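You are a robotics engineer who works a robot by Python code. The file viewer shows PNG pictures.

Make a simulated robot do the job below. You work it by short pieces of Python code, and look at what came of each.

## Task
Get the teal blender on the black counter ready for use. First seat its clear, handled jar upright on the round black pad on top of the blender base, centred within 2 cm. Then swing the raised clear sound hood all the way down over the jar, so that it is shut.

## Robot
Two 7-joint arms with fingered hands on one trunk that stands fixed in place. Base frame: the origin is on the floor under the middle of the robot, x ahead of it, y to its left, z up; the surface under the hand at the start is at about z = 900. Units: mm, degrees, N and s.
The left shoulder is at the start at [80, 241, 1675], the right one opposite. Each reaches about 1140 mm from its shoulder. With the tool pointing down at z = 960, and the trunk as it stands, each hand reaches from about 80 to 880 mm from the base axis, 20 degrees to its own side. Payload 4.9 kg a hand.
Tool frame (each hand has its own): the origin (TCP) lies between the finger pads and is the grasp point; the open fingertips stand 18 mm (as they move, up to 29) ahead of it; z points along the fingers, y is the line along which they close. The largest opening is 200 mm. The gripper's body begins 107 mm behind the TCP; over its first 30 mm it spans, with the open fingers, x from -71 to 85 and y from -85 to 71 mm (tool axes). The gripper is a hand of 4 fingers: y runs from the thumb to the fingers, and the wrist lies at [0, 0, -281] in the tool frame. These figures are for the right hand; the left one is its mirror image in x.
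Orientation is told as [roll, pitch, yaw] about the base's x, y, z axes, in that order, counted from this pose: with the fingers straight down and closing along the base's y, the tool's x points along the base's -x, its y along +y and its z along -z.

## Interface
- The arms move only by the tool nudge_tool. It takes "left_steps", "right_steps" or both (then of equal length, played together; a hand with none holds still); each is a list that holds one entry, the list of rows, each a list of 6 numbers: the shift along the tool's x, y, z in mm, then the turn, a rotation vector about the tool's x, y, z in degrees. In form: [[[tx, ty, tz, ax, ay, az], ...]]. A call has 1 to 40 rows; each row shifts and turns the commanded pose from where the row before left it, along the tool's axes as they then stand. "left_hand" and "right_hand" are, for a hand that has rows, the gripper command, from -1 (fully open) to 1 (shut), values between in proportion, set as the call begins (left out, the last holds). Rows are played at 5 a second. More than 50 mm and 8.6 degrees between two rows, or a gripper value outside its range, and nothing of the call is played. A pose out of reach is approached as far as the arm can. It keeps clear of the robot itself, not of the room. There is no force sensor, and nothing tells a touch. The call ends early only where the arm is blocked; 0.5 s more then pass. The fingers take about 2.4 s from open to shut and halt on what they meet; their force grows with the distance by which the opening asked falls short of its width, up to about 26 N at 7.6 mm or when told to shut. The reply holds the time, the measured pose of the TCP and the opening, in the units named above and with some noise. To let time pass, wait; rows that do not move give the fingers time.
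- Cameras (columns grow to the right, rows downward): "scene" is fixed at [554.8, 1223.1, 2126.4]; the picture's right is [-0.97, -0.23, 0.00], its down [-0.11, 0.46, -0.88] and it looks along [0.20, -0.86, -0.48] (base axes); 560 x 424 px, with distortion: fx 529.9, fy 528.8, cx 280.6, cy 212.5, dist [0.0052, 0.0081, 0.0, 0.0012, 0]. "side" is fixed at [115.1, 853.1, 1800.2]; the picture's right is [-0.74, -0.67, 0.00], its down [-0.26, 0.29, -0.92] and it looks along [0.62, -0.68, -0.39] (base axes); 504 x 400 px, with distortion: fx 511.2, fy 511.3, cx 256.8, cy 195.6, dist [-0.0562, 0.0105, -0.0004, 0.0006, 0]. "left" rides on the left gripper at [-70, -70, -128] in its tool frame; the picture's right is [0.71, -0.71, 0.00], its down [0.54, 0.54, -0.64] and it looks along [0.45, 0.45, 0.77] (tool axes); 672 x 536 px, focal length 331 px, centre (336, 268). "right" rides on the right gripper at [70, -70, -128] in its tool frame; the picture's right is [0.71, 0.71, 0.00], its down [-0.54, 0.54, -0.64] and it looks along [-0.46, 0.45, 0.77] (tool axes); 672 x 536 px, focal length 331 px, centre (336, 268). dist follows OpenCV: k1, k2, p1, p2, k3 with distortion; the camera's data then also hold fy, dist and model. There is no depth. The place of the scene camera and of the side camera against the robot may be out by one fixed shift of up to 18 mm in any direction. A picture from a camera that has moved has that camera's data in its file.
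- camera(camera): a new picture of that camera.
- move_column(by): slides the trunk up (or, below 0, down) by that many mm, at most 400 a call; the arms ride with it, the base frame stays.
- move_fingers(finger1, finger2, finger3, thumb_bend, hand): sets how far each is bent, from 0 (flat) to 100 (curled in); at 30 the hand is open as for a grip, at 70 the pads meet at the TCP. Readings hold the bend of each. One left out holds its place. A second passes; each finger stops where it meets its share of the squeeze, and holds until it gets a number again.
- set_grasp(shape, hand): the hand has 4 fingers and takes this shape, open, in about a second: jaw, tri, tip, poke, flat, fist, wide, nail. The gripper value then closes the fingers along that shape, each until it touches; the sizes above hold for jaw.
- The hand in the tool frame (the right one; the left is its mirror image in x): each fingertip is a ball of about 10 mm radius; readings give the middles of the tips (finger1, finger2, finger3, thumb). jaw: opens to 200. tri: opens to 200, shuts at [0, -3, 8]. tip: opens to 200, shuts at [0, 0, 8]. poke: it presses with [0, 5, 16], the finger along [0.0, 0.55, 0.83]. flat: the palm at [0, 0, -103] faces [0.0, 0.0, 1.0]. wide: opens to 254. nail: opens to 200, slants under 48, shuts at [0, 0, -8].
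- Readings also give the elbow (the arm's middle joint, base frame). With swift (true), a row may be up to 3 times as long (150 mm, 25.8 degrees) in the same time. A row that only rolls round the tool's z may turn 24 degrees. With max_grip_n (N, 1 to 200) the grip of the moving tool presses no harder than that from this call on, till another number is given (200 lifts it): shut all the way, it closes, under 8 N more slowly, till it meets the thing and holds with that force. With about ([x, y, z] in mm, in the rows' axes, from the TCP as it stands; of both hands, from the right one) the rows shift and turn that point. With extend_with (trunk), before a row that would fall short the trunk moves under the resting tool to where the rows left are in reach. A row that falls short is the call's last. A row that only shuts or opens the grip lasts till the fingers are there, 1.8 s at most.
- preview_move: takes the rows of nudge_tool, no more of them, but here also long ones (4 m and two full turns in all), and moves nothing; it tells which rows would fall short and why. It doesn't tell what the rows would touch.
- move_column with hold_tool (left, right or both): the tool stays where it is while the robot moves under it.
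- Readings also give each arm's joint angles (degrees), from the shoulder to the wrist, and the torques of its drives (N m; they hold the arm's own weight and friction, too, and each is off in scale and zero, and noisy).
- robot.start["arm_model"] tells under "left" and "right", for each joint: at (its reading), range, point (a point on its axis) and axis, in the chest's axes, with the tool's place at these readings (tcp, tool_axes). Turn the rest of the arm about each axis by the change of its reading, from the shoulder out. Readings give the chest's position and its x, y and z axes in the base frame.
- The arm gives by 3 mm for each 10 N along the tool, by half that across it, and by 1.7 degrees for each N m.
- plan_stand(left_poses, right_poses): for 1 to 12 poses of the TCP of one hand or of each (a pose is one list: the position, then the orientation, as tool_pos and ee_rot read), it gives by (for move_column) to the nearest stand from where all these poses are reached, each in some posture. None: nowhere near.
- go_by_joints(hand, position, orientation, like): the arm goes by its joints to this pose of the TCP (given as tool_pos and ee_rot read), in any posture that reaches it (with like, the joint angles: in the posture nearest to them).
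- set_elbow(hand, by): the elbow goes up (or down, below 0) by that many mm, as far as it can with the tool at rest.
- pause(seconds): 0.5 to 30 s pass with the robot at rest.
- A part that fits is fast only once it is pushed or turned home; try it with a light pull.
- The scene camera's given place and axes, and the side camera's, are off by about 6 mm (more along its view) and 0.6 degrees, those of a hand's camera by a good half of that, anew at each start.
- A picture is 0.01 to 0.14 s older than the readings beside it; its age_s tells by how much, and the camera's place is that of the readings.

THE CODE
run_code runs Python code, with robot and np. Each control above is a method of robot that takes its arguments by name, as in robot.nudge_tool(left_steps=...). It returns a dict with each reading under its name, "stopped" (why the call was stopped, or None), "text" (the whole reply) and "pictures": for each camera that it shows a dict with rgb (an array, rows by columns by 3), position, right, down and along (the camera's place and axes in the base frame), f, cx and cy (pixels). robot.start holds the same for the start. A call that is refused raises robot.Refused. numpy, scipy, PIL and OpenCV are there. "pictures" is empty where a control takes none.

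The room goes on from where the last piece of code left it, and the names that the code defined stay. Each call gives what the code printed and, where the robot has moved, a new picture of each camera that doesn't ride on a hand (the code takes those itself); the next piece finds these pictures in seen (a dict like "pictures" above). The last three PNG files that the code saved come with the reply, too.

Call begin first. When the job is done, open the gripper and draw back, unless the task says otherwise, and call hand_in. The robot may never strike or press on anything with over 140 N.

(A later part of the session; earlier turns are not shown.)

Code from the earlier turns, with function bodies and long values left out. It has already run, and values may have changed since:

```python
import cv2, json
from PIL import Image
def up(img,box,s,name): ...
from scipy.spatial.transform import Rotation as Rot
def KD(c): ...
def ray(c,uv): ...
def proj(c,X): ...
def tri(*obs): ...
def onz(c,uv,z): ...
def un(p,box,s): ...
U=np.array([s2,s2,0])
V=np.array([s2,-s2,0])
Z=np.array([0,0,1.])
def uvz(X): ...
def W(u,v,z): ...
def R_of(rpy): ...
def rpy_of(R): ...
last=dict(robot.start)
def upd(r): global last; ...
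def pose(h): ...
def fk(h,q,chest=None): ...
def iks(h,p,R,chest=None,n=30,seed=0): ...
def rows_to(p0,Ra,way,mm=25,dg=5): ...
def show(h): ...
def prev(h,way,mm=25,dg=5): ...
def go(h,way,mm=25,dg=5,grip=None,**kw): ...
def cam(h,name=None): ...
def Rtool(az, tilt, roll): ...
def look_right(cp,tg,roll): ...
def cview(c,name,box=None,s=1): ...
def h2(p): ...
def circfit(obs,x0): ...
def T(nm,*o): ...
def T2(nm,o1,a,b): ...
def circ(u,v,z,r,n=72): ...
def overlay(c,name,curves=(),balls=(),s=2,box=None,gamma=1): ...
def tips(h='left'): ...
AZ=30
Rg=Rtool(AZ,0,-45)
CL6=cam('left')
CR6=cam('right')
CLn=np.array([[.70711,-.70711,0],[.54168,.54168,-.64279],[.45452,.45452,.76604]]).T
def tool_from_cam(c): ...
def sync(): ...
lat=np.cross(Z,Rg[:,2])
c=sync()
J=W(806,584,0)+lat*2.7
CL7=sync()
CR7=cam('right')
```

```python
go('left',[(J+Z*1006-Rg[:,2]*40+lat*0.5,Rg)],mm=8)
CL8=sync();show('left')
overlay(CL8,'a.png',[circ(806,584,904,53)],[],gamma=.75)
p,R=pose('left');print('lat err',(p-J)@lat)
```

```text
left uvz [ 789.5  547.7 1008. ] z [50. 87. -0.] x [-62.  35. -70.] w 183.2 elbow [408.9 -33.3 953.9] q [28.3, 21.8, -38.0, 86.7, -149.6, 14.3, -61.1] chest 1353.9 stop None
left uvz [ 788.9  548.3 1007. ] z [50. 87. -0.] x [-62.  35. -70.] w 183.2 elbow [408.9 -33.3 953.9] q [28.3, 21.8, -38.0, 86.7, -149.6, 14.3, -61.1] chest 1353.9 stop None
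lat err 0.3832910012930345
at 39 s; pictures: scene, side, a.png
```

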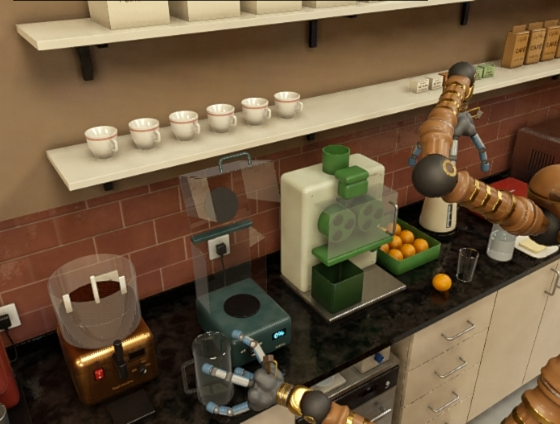

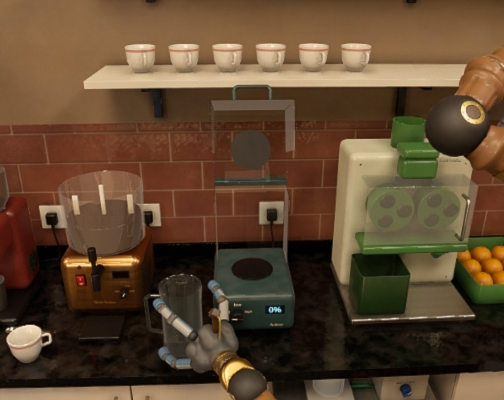

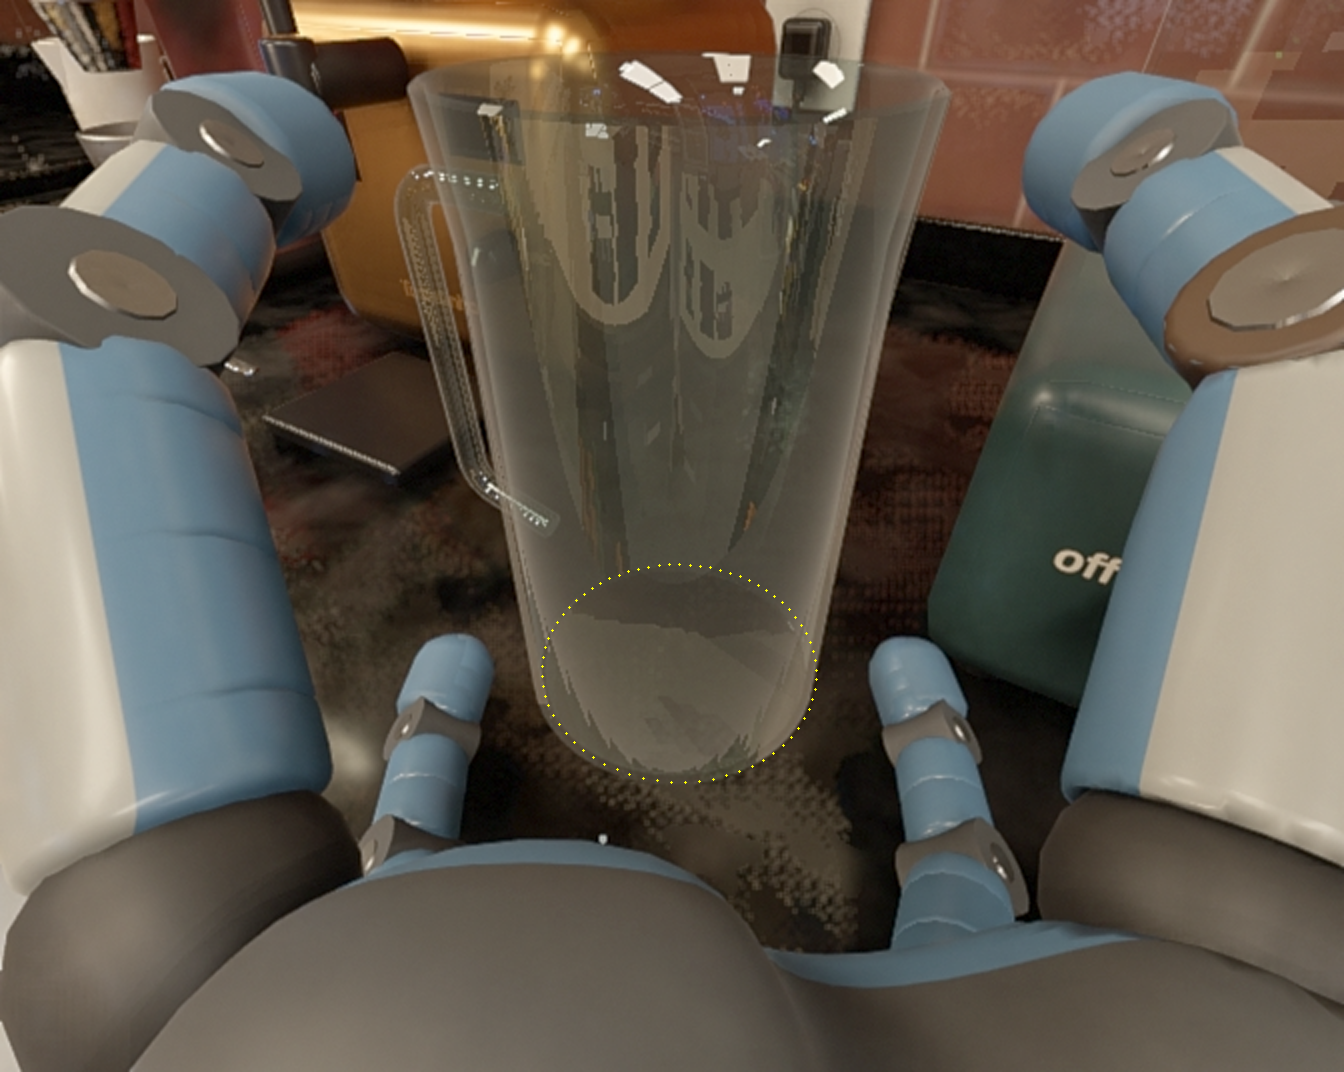

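```python
go('left',[(J+Z*1005-Rg[:,2]*3+lat*2.3,Rg)],mm=7)
CL9=sync();show('left')
overlay(CL9,'a.png',[circ(806,584,904,53)],[],gamma=.75)
p,R=pose('left');print('lat err',(p-J)@lat,'along',(p-J)@Rg[:,2])
overlay(cam('right'),'b.png',[],[],s=4,box=(180,280,480,480),gamma=.75)
```

```text
left uvz [ 809.3  579.3 1005.4] z [50. 87.  0.] x [-61.  36. -70.] w 183.2 elbow [430.1  -7.2 968.7] q [23.0, 26.3, -34.8, 79.0, -146.8, 10.7, -62.9] chest 1353.8 stop None
left uvz [ 809.2  580.3 1005.6] z [50. 87.  1.] x [-61.  36. -71.] w 183.2 elbow [430.1  -7.2 968.7] q [23.0, 26.3, -34.8, 79.0, -146.8, 10.7, -62.9] chest 1353.8 stop None
lat err 1.9625438246128335 along -1.5996300796242144
at 41 s; pictures: scene, side, a.png, b.png
```

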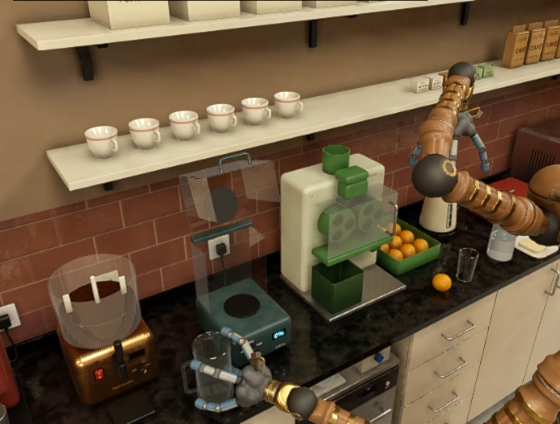

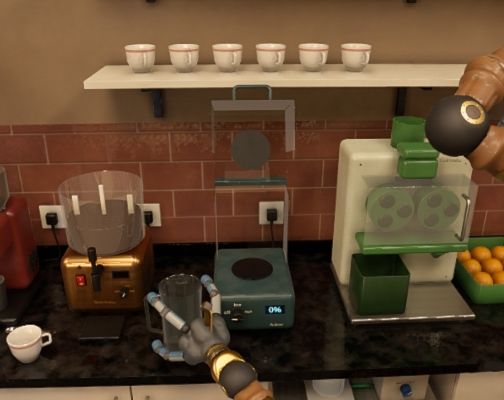

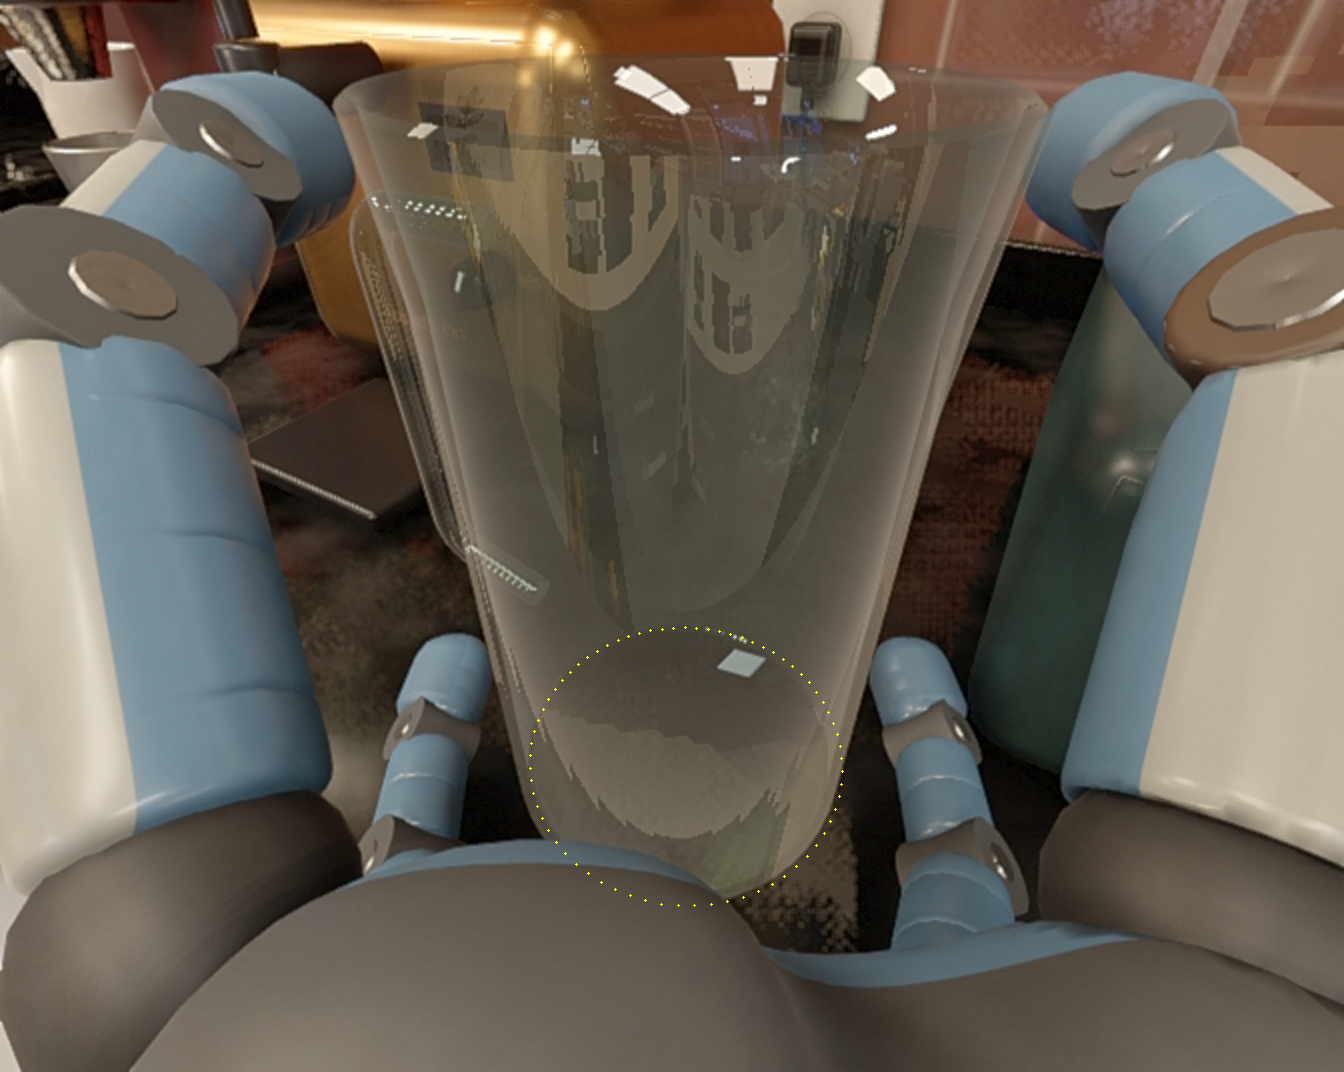

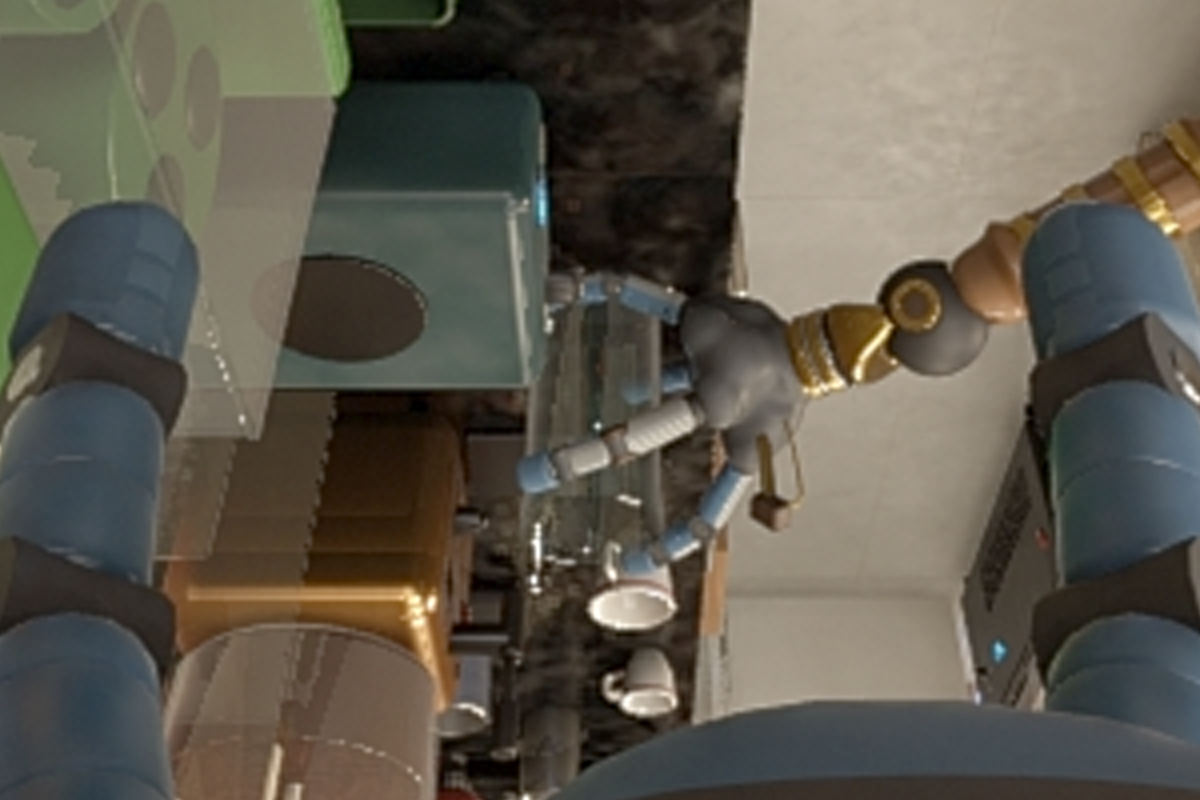

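```python
r=upd(robot.nudge_tool(left_steps=[[[0]*6]*6],left_hand=1,max_grip_n=6));print(r['left_grip_width'],r['left_bend'],r['left_fingertips'])
r=upd(robot.nudge_tool(left_steps=[[[0]*6]*5],left_hand=1,max_grip_n=20));print(r['left_grip_width'],r['left_bend'],r['left_fingertips'])
print(r['text'])
CL10=sync();show('left')
overlay(CL10,'a.png',[circ(806,584,904,53)],[],gamma=.75)
```

```text
145.1 [42.0, 41.0, 41.0, 41.0] [[-80.3, 0.7, 9.0], [-0.8, 83.6, 7.9], [82.9, -1.0, 8.1], [0.5, -82.7, 8.0]]
139.9 [43.0, 42.0, 42.0, 42.0] [[-78.1, 0.9, 8.7], [-2.7, 79.3, 8.4], [79.8, -1.9, 8.1], [-0.4, -81.0, 8.0]]
time_s: 45.1
left_tool_pos: [981.8, 162.3, 1005.6]
left_ee_rot: [-90.6, -45.1, 75.3]
left_grip_width: 139.9
left_shape: jaw
left_bend: [43.0, 42.0, 42.0, 42.0]
left_fingertips: [[-78.1, 0.9, 8.7], [-2.7, 79.3, 8.4], [79.8, -1.9, 8.1], [-0.4, -81.0, 8.0]]
left_joint angles: [23.2, 26.3, -35.1, 78.9, -146.6, 10.4, -63.1]
left_joint torques: [-0.94, 25.41, 3.15, 18.86, 0.43, -1.44, -0.22]
left_elbow: [301.1, 306.6, 969.7]
right_tool_pos: [364.3, -425.9, 1441.6]
right_ee_rot: [0.0, 0.1, 0.0]
right_grip_width: 199.8
right_shape: jaw
right_bend: [30.0, 30.0, 30.0, 30.0]
right_fingertips: [[109.0, -0.4, 8.0], [0.3, 109.2, 7.7], [-109.3, 0.3, 7.2], [-0.4, -110.1, 8.1]]
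right_joint angles: [-33.1, 114.1, 47.4, 121.0, 45.3, 108.6, -15.1]
right_joint torques: [-0.44, 20.94, -9.81, -9.67, 0.03, -0.15, -0.04]
right_elbow: [429.9, -49.0, 1565.6]
left joints allow a turn about the tool's z of: [130.0, -350.0]
trunk travel left (down, up): [-373.0, 467.0]
chest position: [5.8, 0.2, 1353.8]
chest axes: [[1.0, 0.0, -0.0044], [0.0, 1.0, -0.0003], [0.0044, 0.0003, 1.0]]
left uvz [ 808.6  579.7 1006.2] z [50. 87.  1.] x [-61.  36. -71.] w 139.9 elbow [429.7  -3.9 969.7] q [23.2, 26.3, -35.1, 78.9, -146.6, 10.4, -63.1] chest 1353.8 stop None
at 45 s; pictures: scene, side, a.png
```

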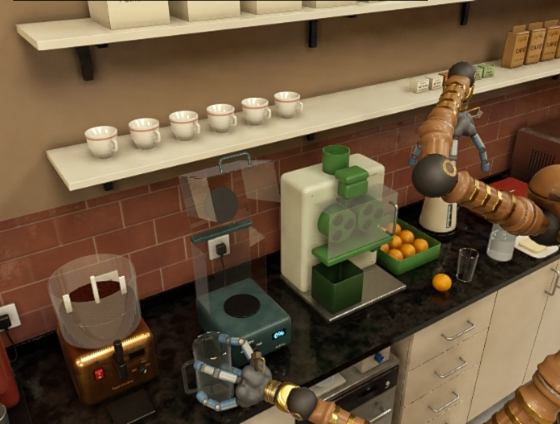

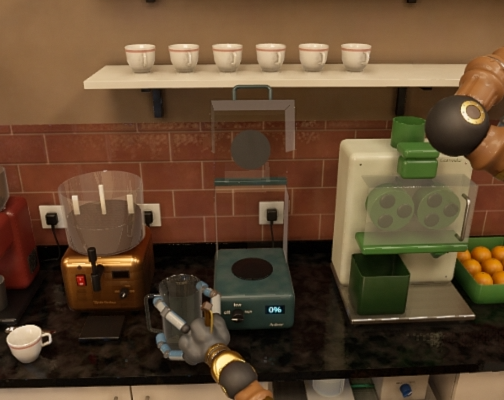

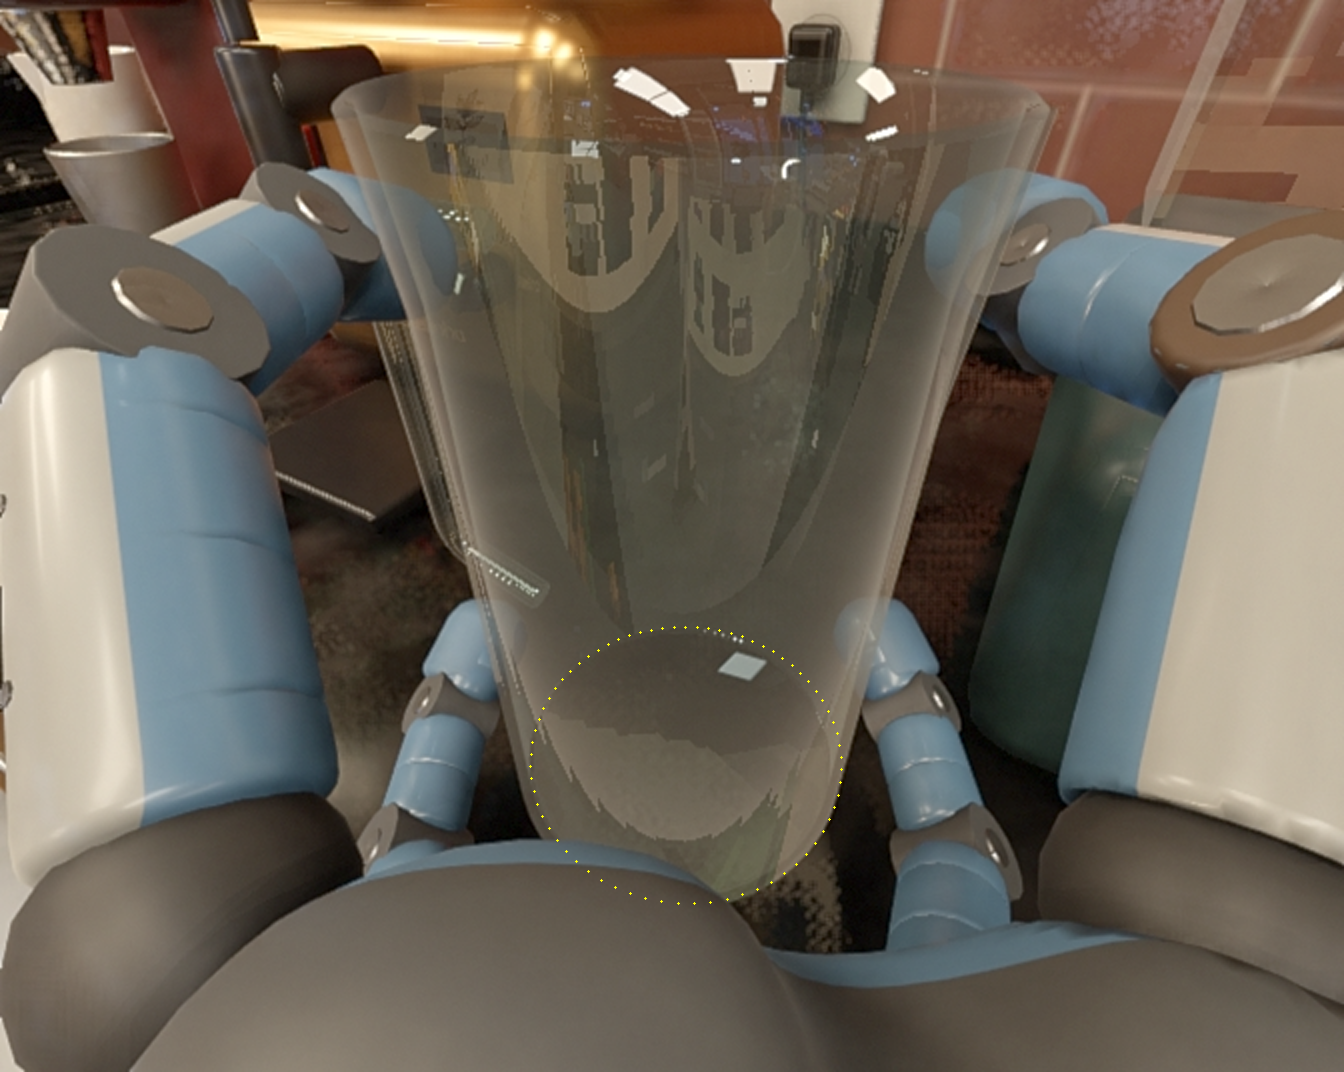

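```python
pg,Rg_=pose('left')
go('left',[(pg+Z*20,Rg)],mm=5)
CL11=sync();show('left');print(last['left_fingertips'],last['left_joint torques'])
overlay(CL11,'a.png',[circ(806,584,924,53)],[],gamma=.75)
```

```text
left uvz [ 809.4  579.9 1026.6] z [50. 86. -0.] x [-61.  35. -71.] w 139.9 elbow [426.7   2.5 970.4] q [20.5, 25.8, -30.4, 81.9, -150.3, 14.6, -61.2] chest 1355.6 stop None
left uvz [ 808.8  579.  1026.7] z [50. 86. -0.] x [-61.  35. -71.] w 139.9 elbow [426.7   2.5 970.4] q [20.5, 25.8, -30.4, 81.9, -150.3, 14.6, -61.2] chest 1355.6 stop None
[[-78.1, 0.9, 8.7], [-2.7, 79.3, 8.4], [79.8, -1.9, 8.1], [-0.4, -81.0, 8.0]] [-1.19, 29.23, 1.75, 22.47, 0.48, -2.37, -0.23]
at 46 s; pictures: scene, side, a.png
```

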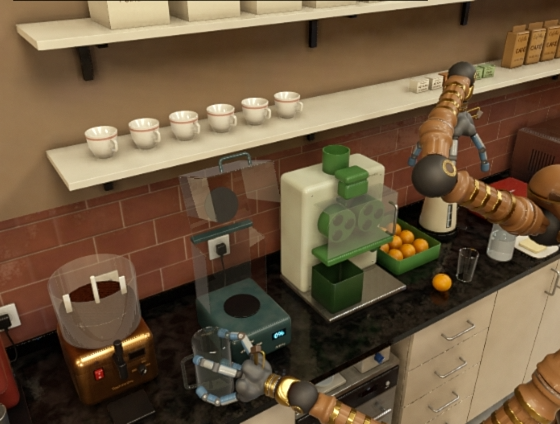

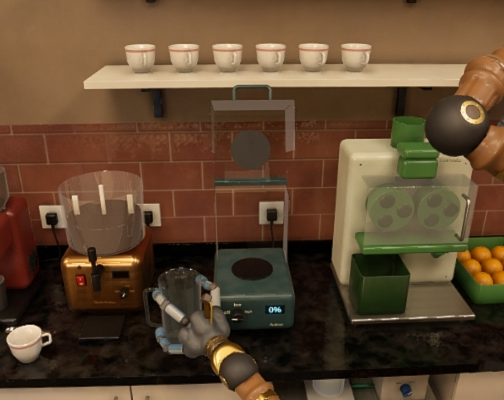

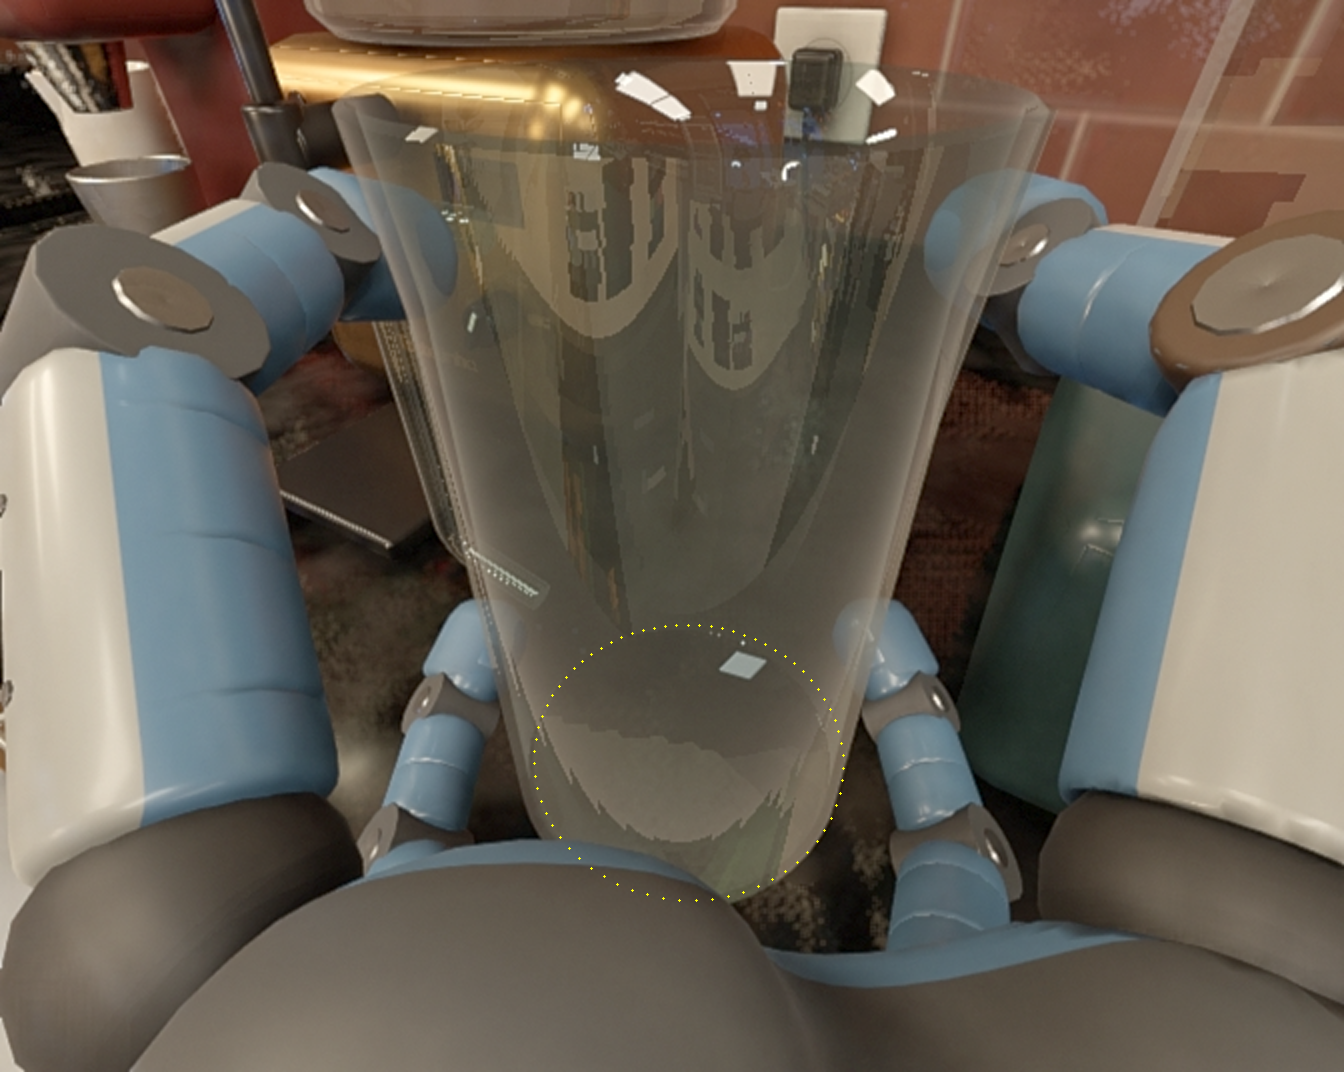

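```python
Rp=Rtool(0,0,-45)
go('left',[(pg+Z*165-Rg[:,2]*10,Rg)],mm=12)
sync()
go('left',[(W(621,590,1171),Rp)],mm=15,dg=2.5)
CL12=sync();show('left');print(last['left_fingertips'],last['left_joint torques'])
overlay(CL12,'a.png',[circ(617,755,1034,59)],[],gamma=.75)
overlay(cam('right'),'b.png',[],[],s=4,box=(180,280,480,480),gamma=.75)
```

```text
left uvz [ 803.2  571.  1169.7] z [50. 87. -0.] x [-62.  35. -70.] w 139.8 elbow [441.1  27.3 986.1] q [15.5, 29.7, -21.6, 95.3, -158.3, 32.7, -52.5] chest 1355.6 stop None
left uvz [ 622.7  589.9 1169.5] z [ -0. 100.   0.] x [-70.  -0. -71.] w 139.4 elbow [443.4 -14.2 976.8] q [25.7, 27.7, -36.1, 102.6, -118.5, 42.2, -79.4] chest 1355.6 stop None
left uvz [ 623.5  591.  1169.7] z [  0. 100.  -0.] x [-70.   0. -71.] w 139.4 elbow [443.4 -14.2 976.8] q [25.7, 27.7, -36.1, 102.6, -118.5, 42.2, -79.4] chest 1355.6 stop None
[[-77.9, 1.5, 8.0], [-2.7, 79.3, 8.4], [79.0, -2.2, 9.0], [-0.4, -81.0, 8.0]] [-0.94, 25.85, 4.37, 19.55, 1.46, -1.95, -0.25]
at 53 s; pictures: scene, side, a.png, b.png
```

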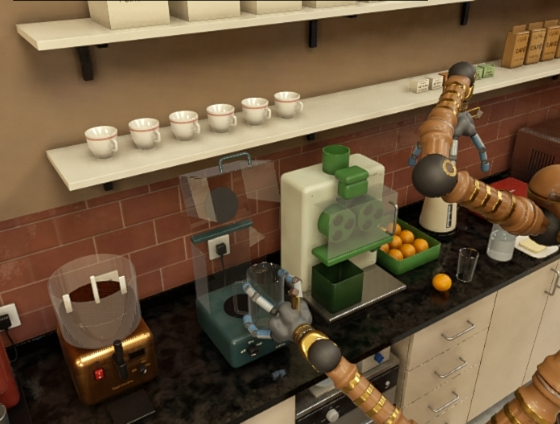

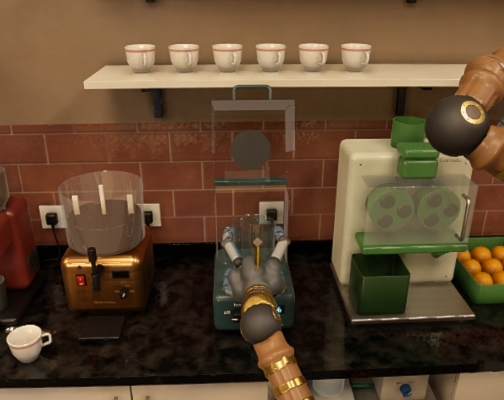

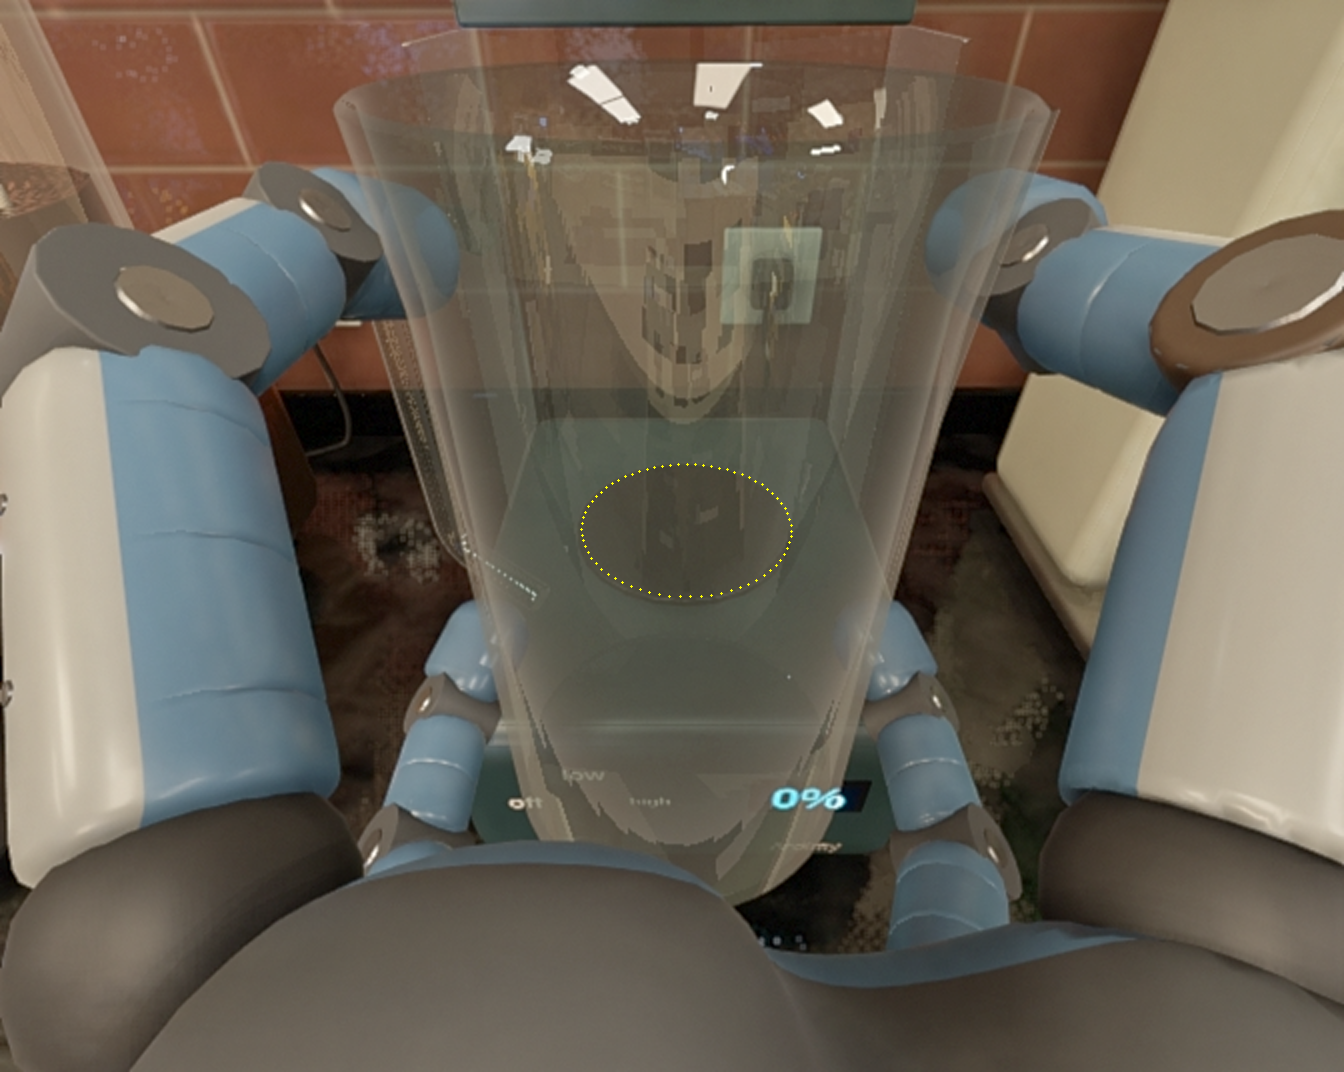

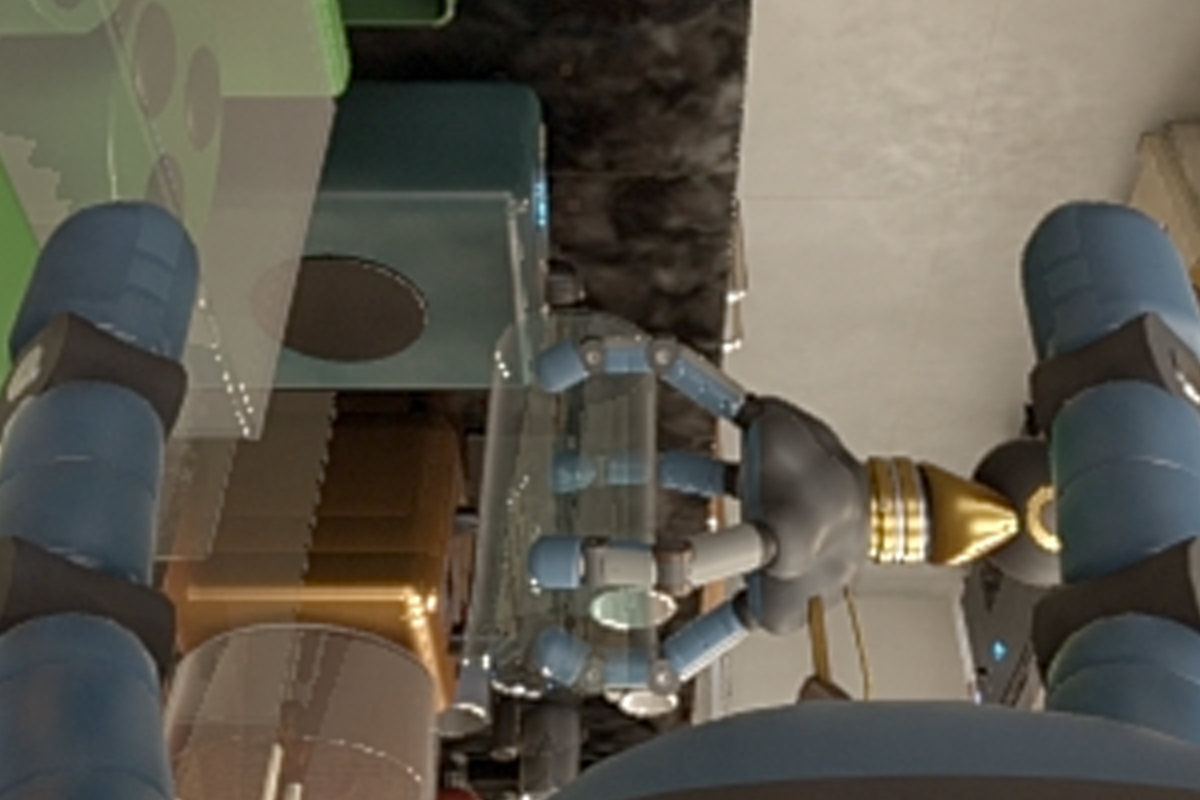

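```python
go('left',[(W(621.5,690,1162),Rp),(W(621.5,752,1155),Rp)],mm=10,dg=2.5)
CL13=sync();show('left');print(last['left_fingertips'],last['left_joint torques'])
overlay(CL13,'a.png',[circ(617,755,1033,59)],[],gamma=.75)
overlay(cam('right'),'b.png',[],[],s=4,box=(180,280,480,480),gamma=.75)
```

```text
left uvz [ 621.2  752.9 1155.6] z [  0. 100.  -0.] x [-71.   0. -71.] w 139.3 elbow [ 480.8   90.4 1048.5] q [10.5, 42.4, -36.7, 76.5, -113.6, 26.3, -83.0] chest 1355.6 stop None
left uvz [ 620.5  752.4 1154.5] z [  0. 100.  -0.] x [-71.   0. -71.] w 139.3 elbow [ 480.8   90.4 1048.5] q [10.5, 42.4, -36.7, 76.5, -113.6, 26.3, -83.0] chest 1355.6 stop None
[[-77.9, 1.5, 8.0], [-1.1, 80.3, 7.2], [79.2, -1.2, 9.2], [-0.4, -81.0, 8.0]] [-0.4, 34.33, 7.93, 20.69, 1.03, -1.85, -0.16]
at 57 s; pictures: scene, side, a.png, b.png
```

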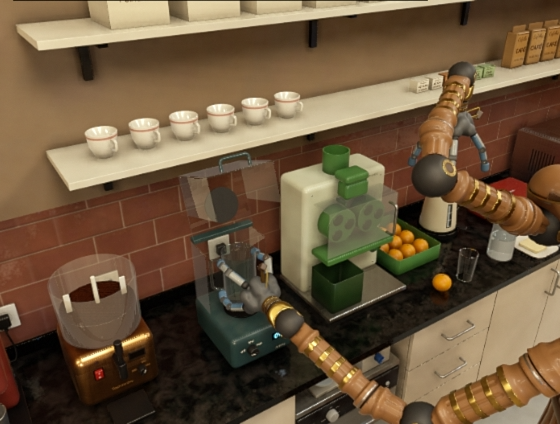

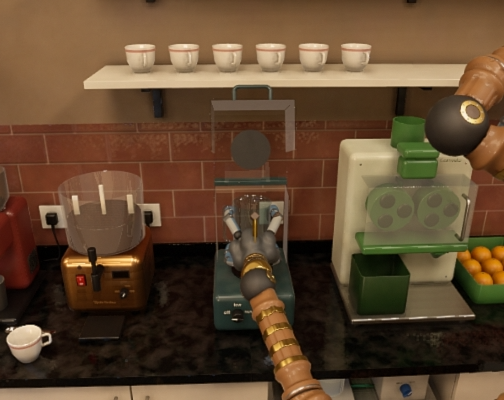

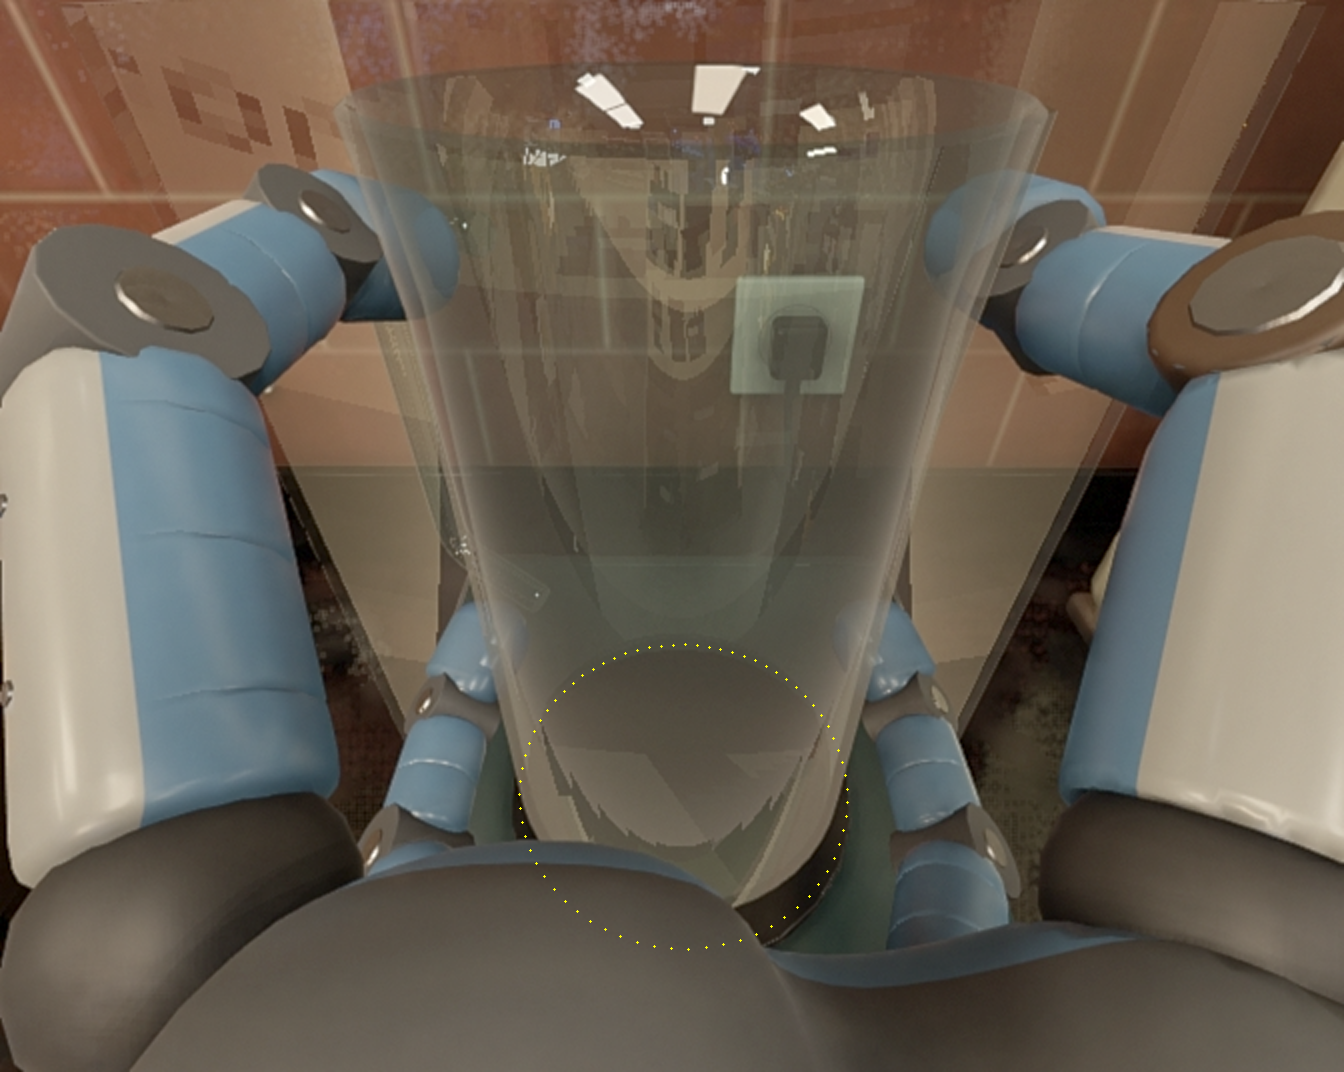

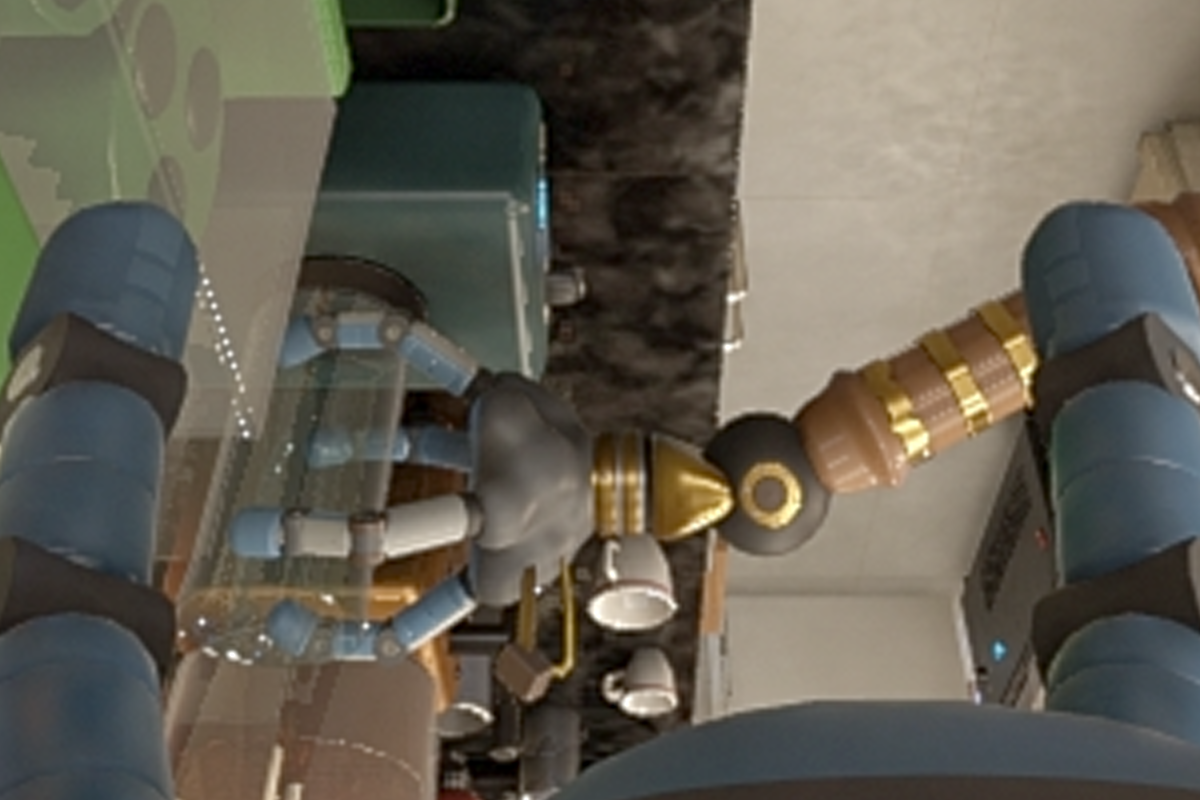

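```python
go('left',[(W(621,750.5,1145),Rp)],mm=4)
sync();t0=np.array(last['left_joint torques']);print(t0)
for i in range(7):
    p,R=pose('left')
    r=upd(robot.nudge_tool(left_steps=[[[*map(float,R.T@(-Z*2.5)),0,0,0]]]))
    c=sync();t=np.array(last['left_joint torques']);print(uvz(pose('left')[0]),np.round(t,2).tolist())
    if t[3]<t0[3]-3.0: break
overlay(c,'a.png',[],[],gamma=.75)
overlay(cam('right'),'b.png',[],[],s=4,box=(180,280,480,480),gamma=.75)
```

```text
left uvz [ 622.   749.5 1145.6] z [  0. 100.  -0.] x [-71.   0. -71.] w 139.3 elbow [ 478.4   88.9 1043.2] q [10.8, 41.9, -37.1, 76.2, -112.1, 25.9, -84.8] chest 1355.6 stop None
[-0.8 34.7  8.2 20.6  1.  -1.8 -0.2]
[ 621.9  752.1 1142.9] [-1.21, 35.45, 7.27, 20.21, 1.16, -1.94, -0.29]
[ 621.4  750.4 1141.1] [-1.06, 34.38, 7.43, 20.33, 1.09, -1.87, -0.23]
[ 621.3  748.8 1139.9] [-0.8, 29.39, 3.78, 16.26, 0.66, -0.48, -0.26]
at 61 s; pictures: scene, side, a.png, b.png
```

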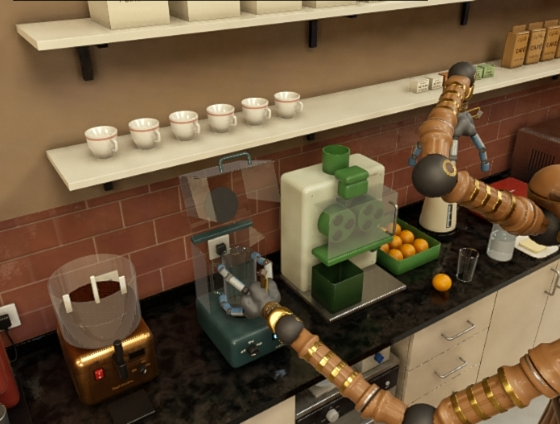

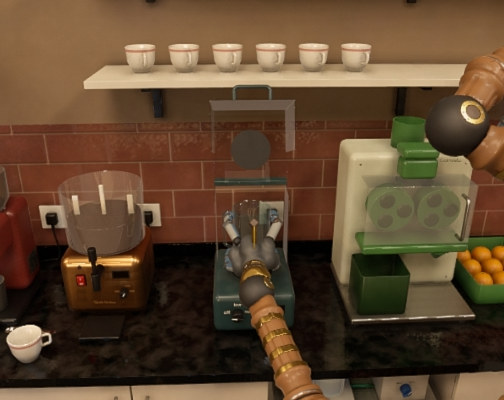

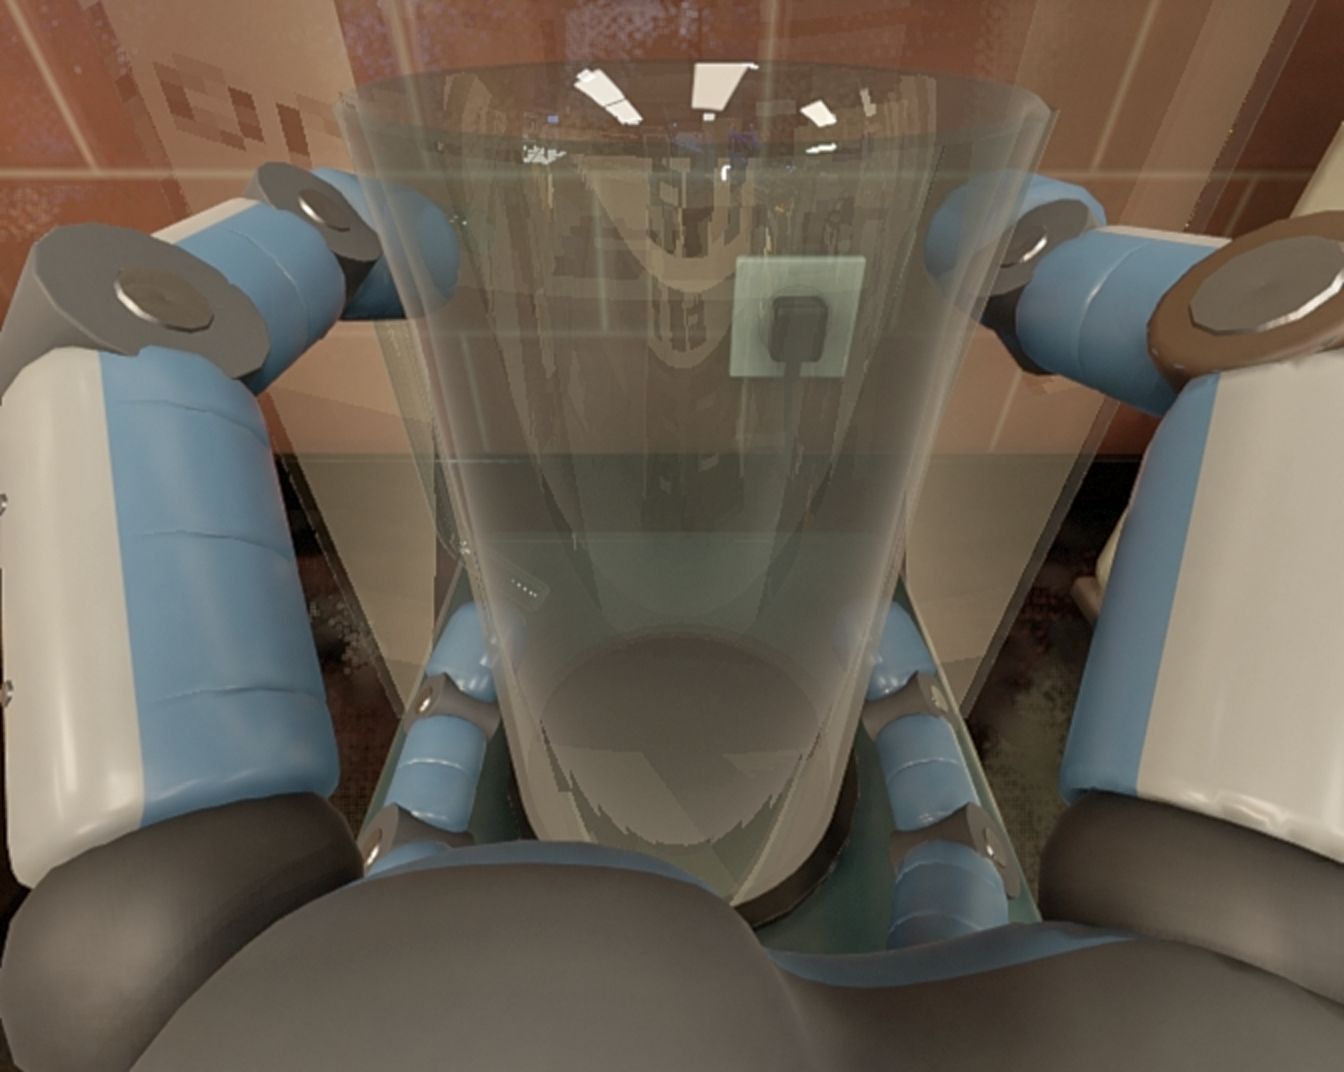

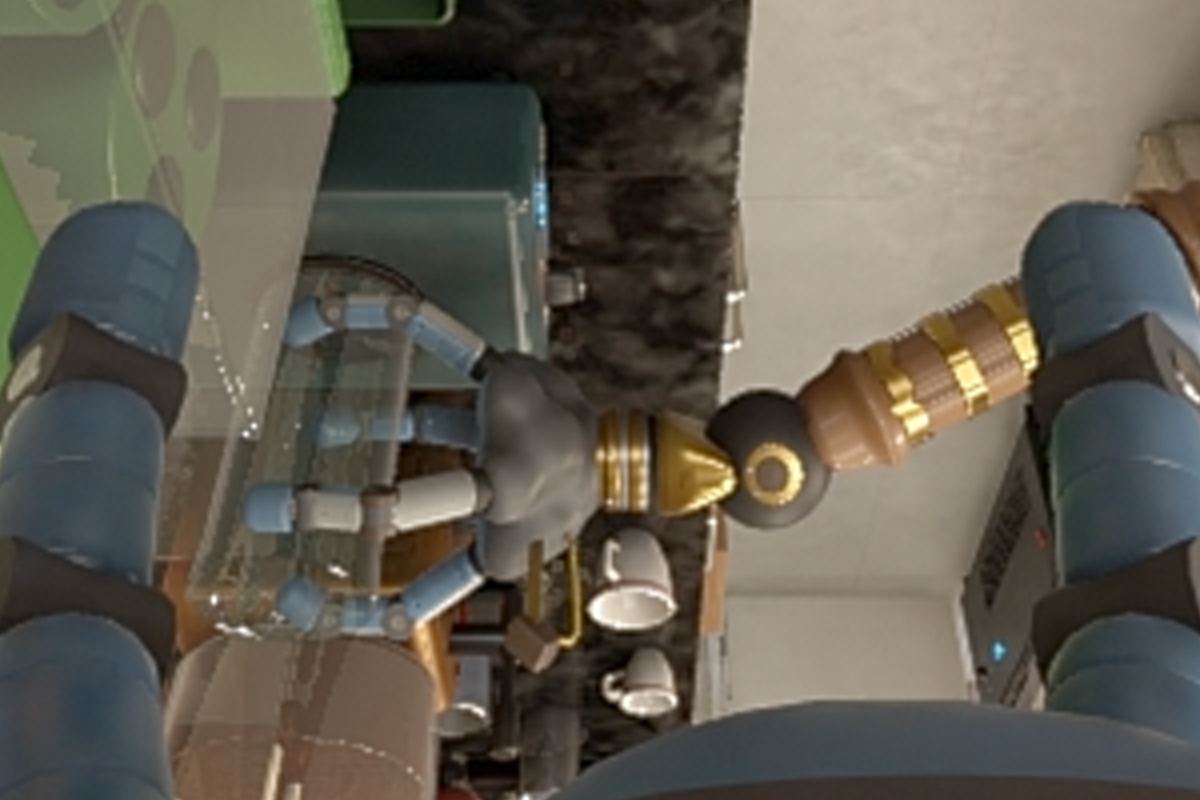

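```python
r=upd(robot.nudge_tool(left_steps=[[[0]*6]*6],left_hand=-0.84));print(r['left_grip_width'],r['left_fingertips'])
c=sync();overlay(c,'a.png',[],[],gamma=.75)
p,R=pose('left')
if r['left_grip_width']>175:
    go('left',[(p-V*60+Z*2,Rp)],mm=8)
    sync()
    go('left',[(W(621,570,1180),Rp)],mm=15)
    CL14=sync();overlay(CL14,'b.png',[],[],gamma=.75)
    overlay(cam('right'),'c.png',[],[],s=4,box=(180,280,480,480),gamma=.75)
```

```text
185.4 [[-102.1, -0.4, 8.6], [0.0, 102.6, 8.4], [102.0, -0.4, 8.0], [0.0, -101.6, 7.9]]
left uvz [ 620.8  690.6 1140.1] z [ -0. 100.  -0.] x [-71.  -0. -71.] w 185.4 elbow [ 469.1   45.4 1009.9] q [17.1, 35.5, -37.8, 86.3, -114.7, 30.8, -83.1] chest 1355.6 stop None
left uvz [ 621.5  569.9 1178.2] z [  0. 100.  -0.] x [-71.   0. -71.] w 185.4 elbow [440.2 -23.7 969.7] q [28.3, 26.6, -37.1, 105.8, -118.7, 44.1, -77.7] chest 1355.5 stop None
at 67 s; pictures: scene, side, a.png, b.png, c.png
```

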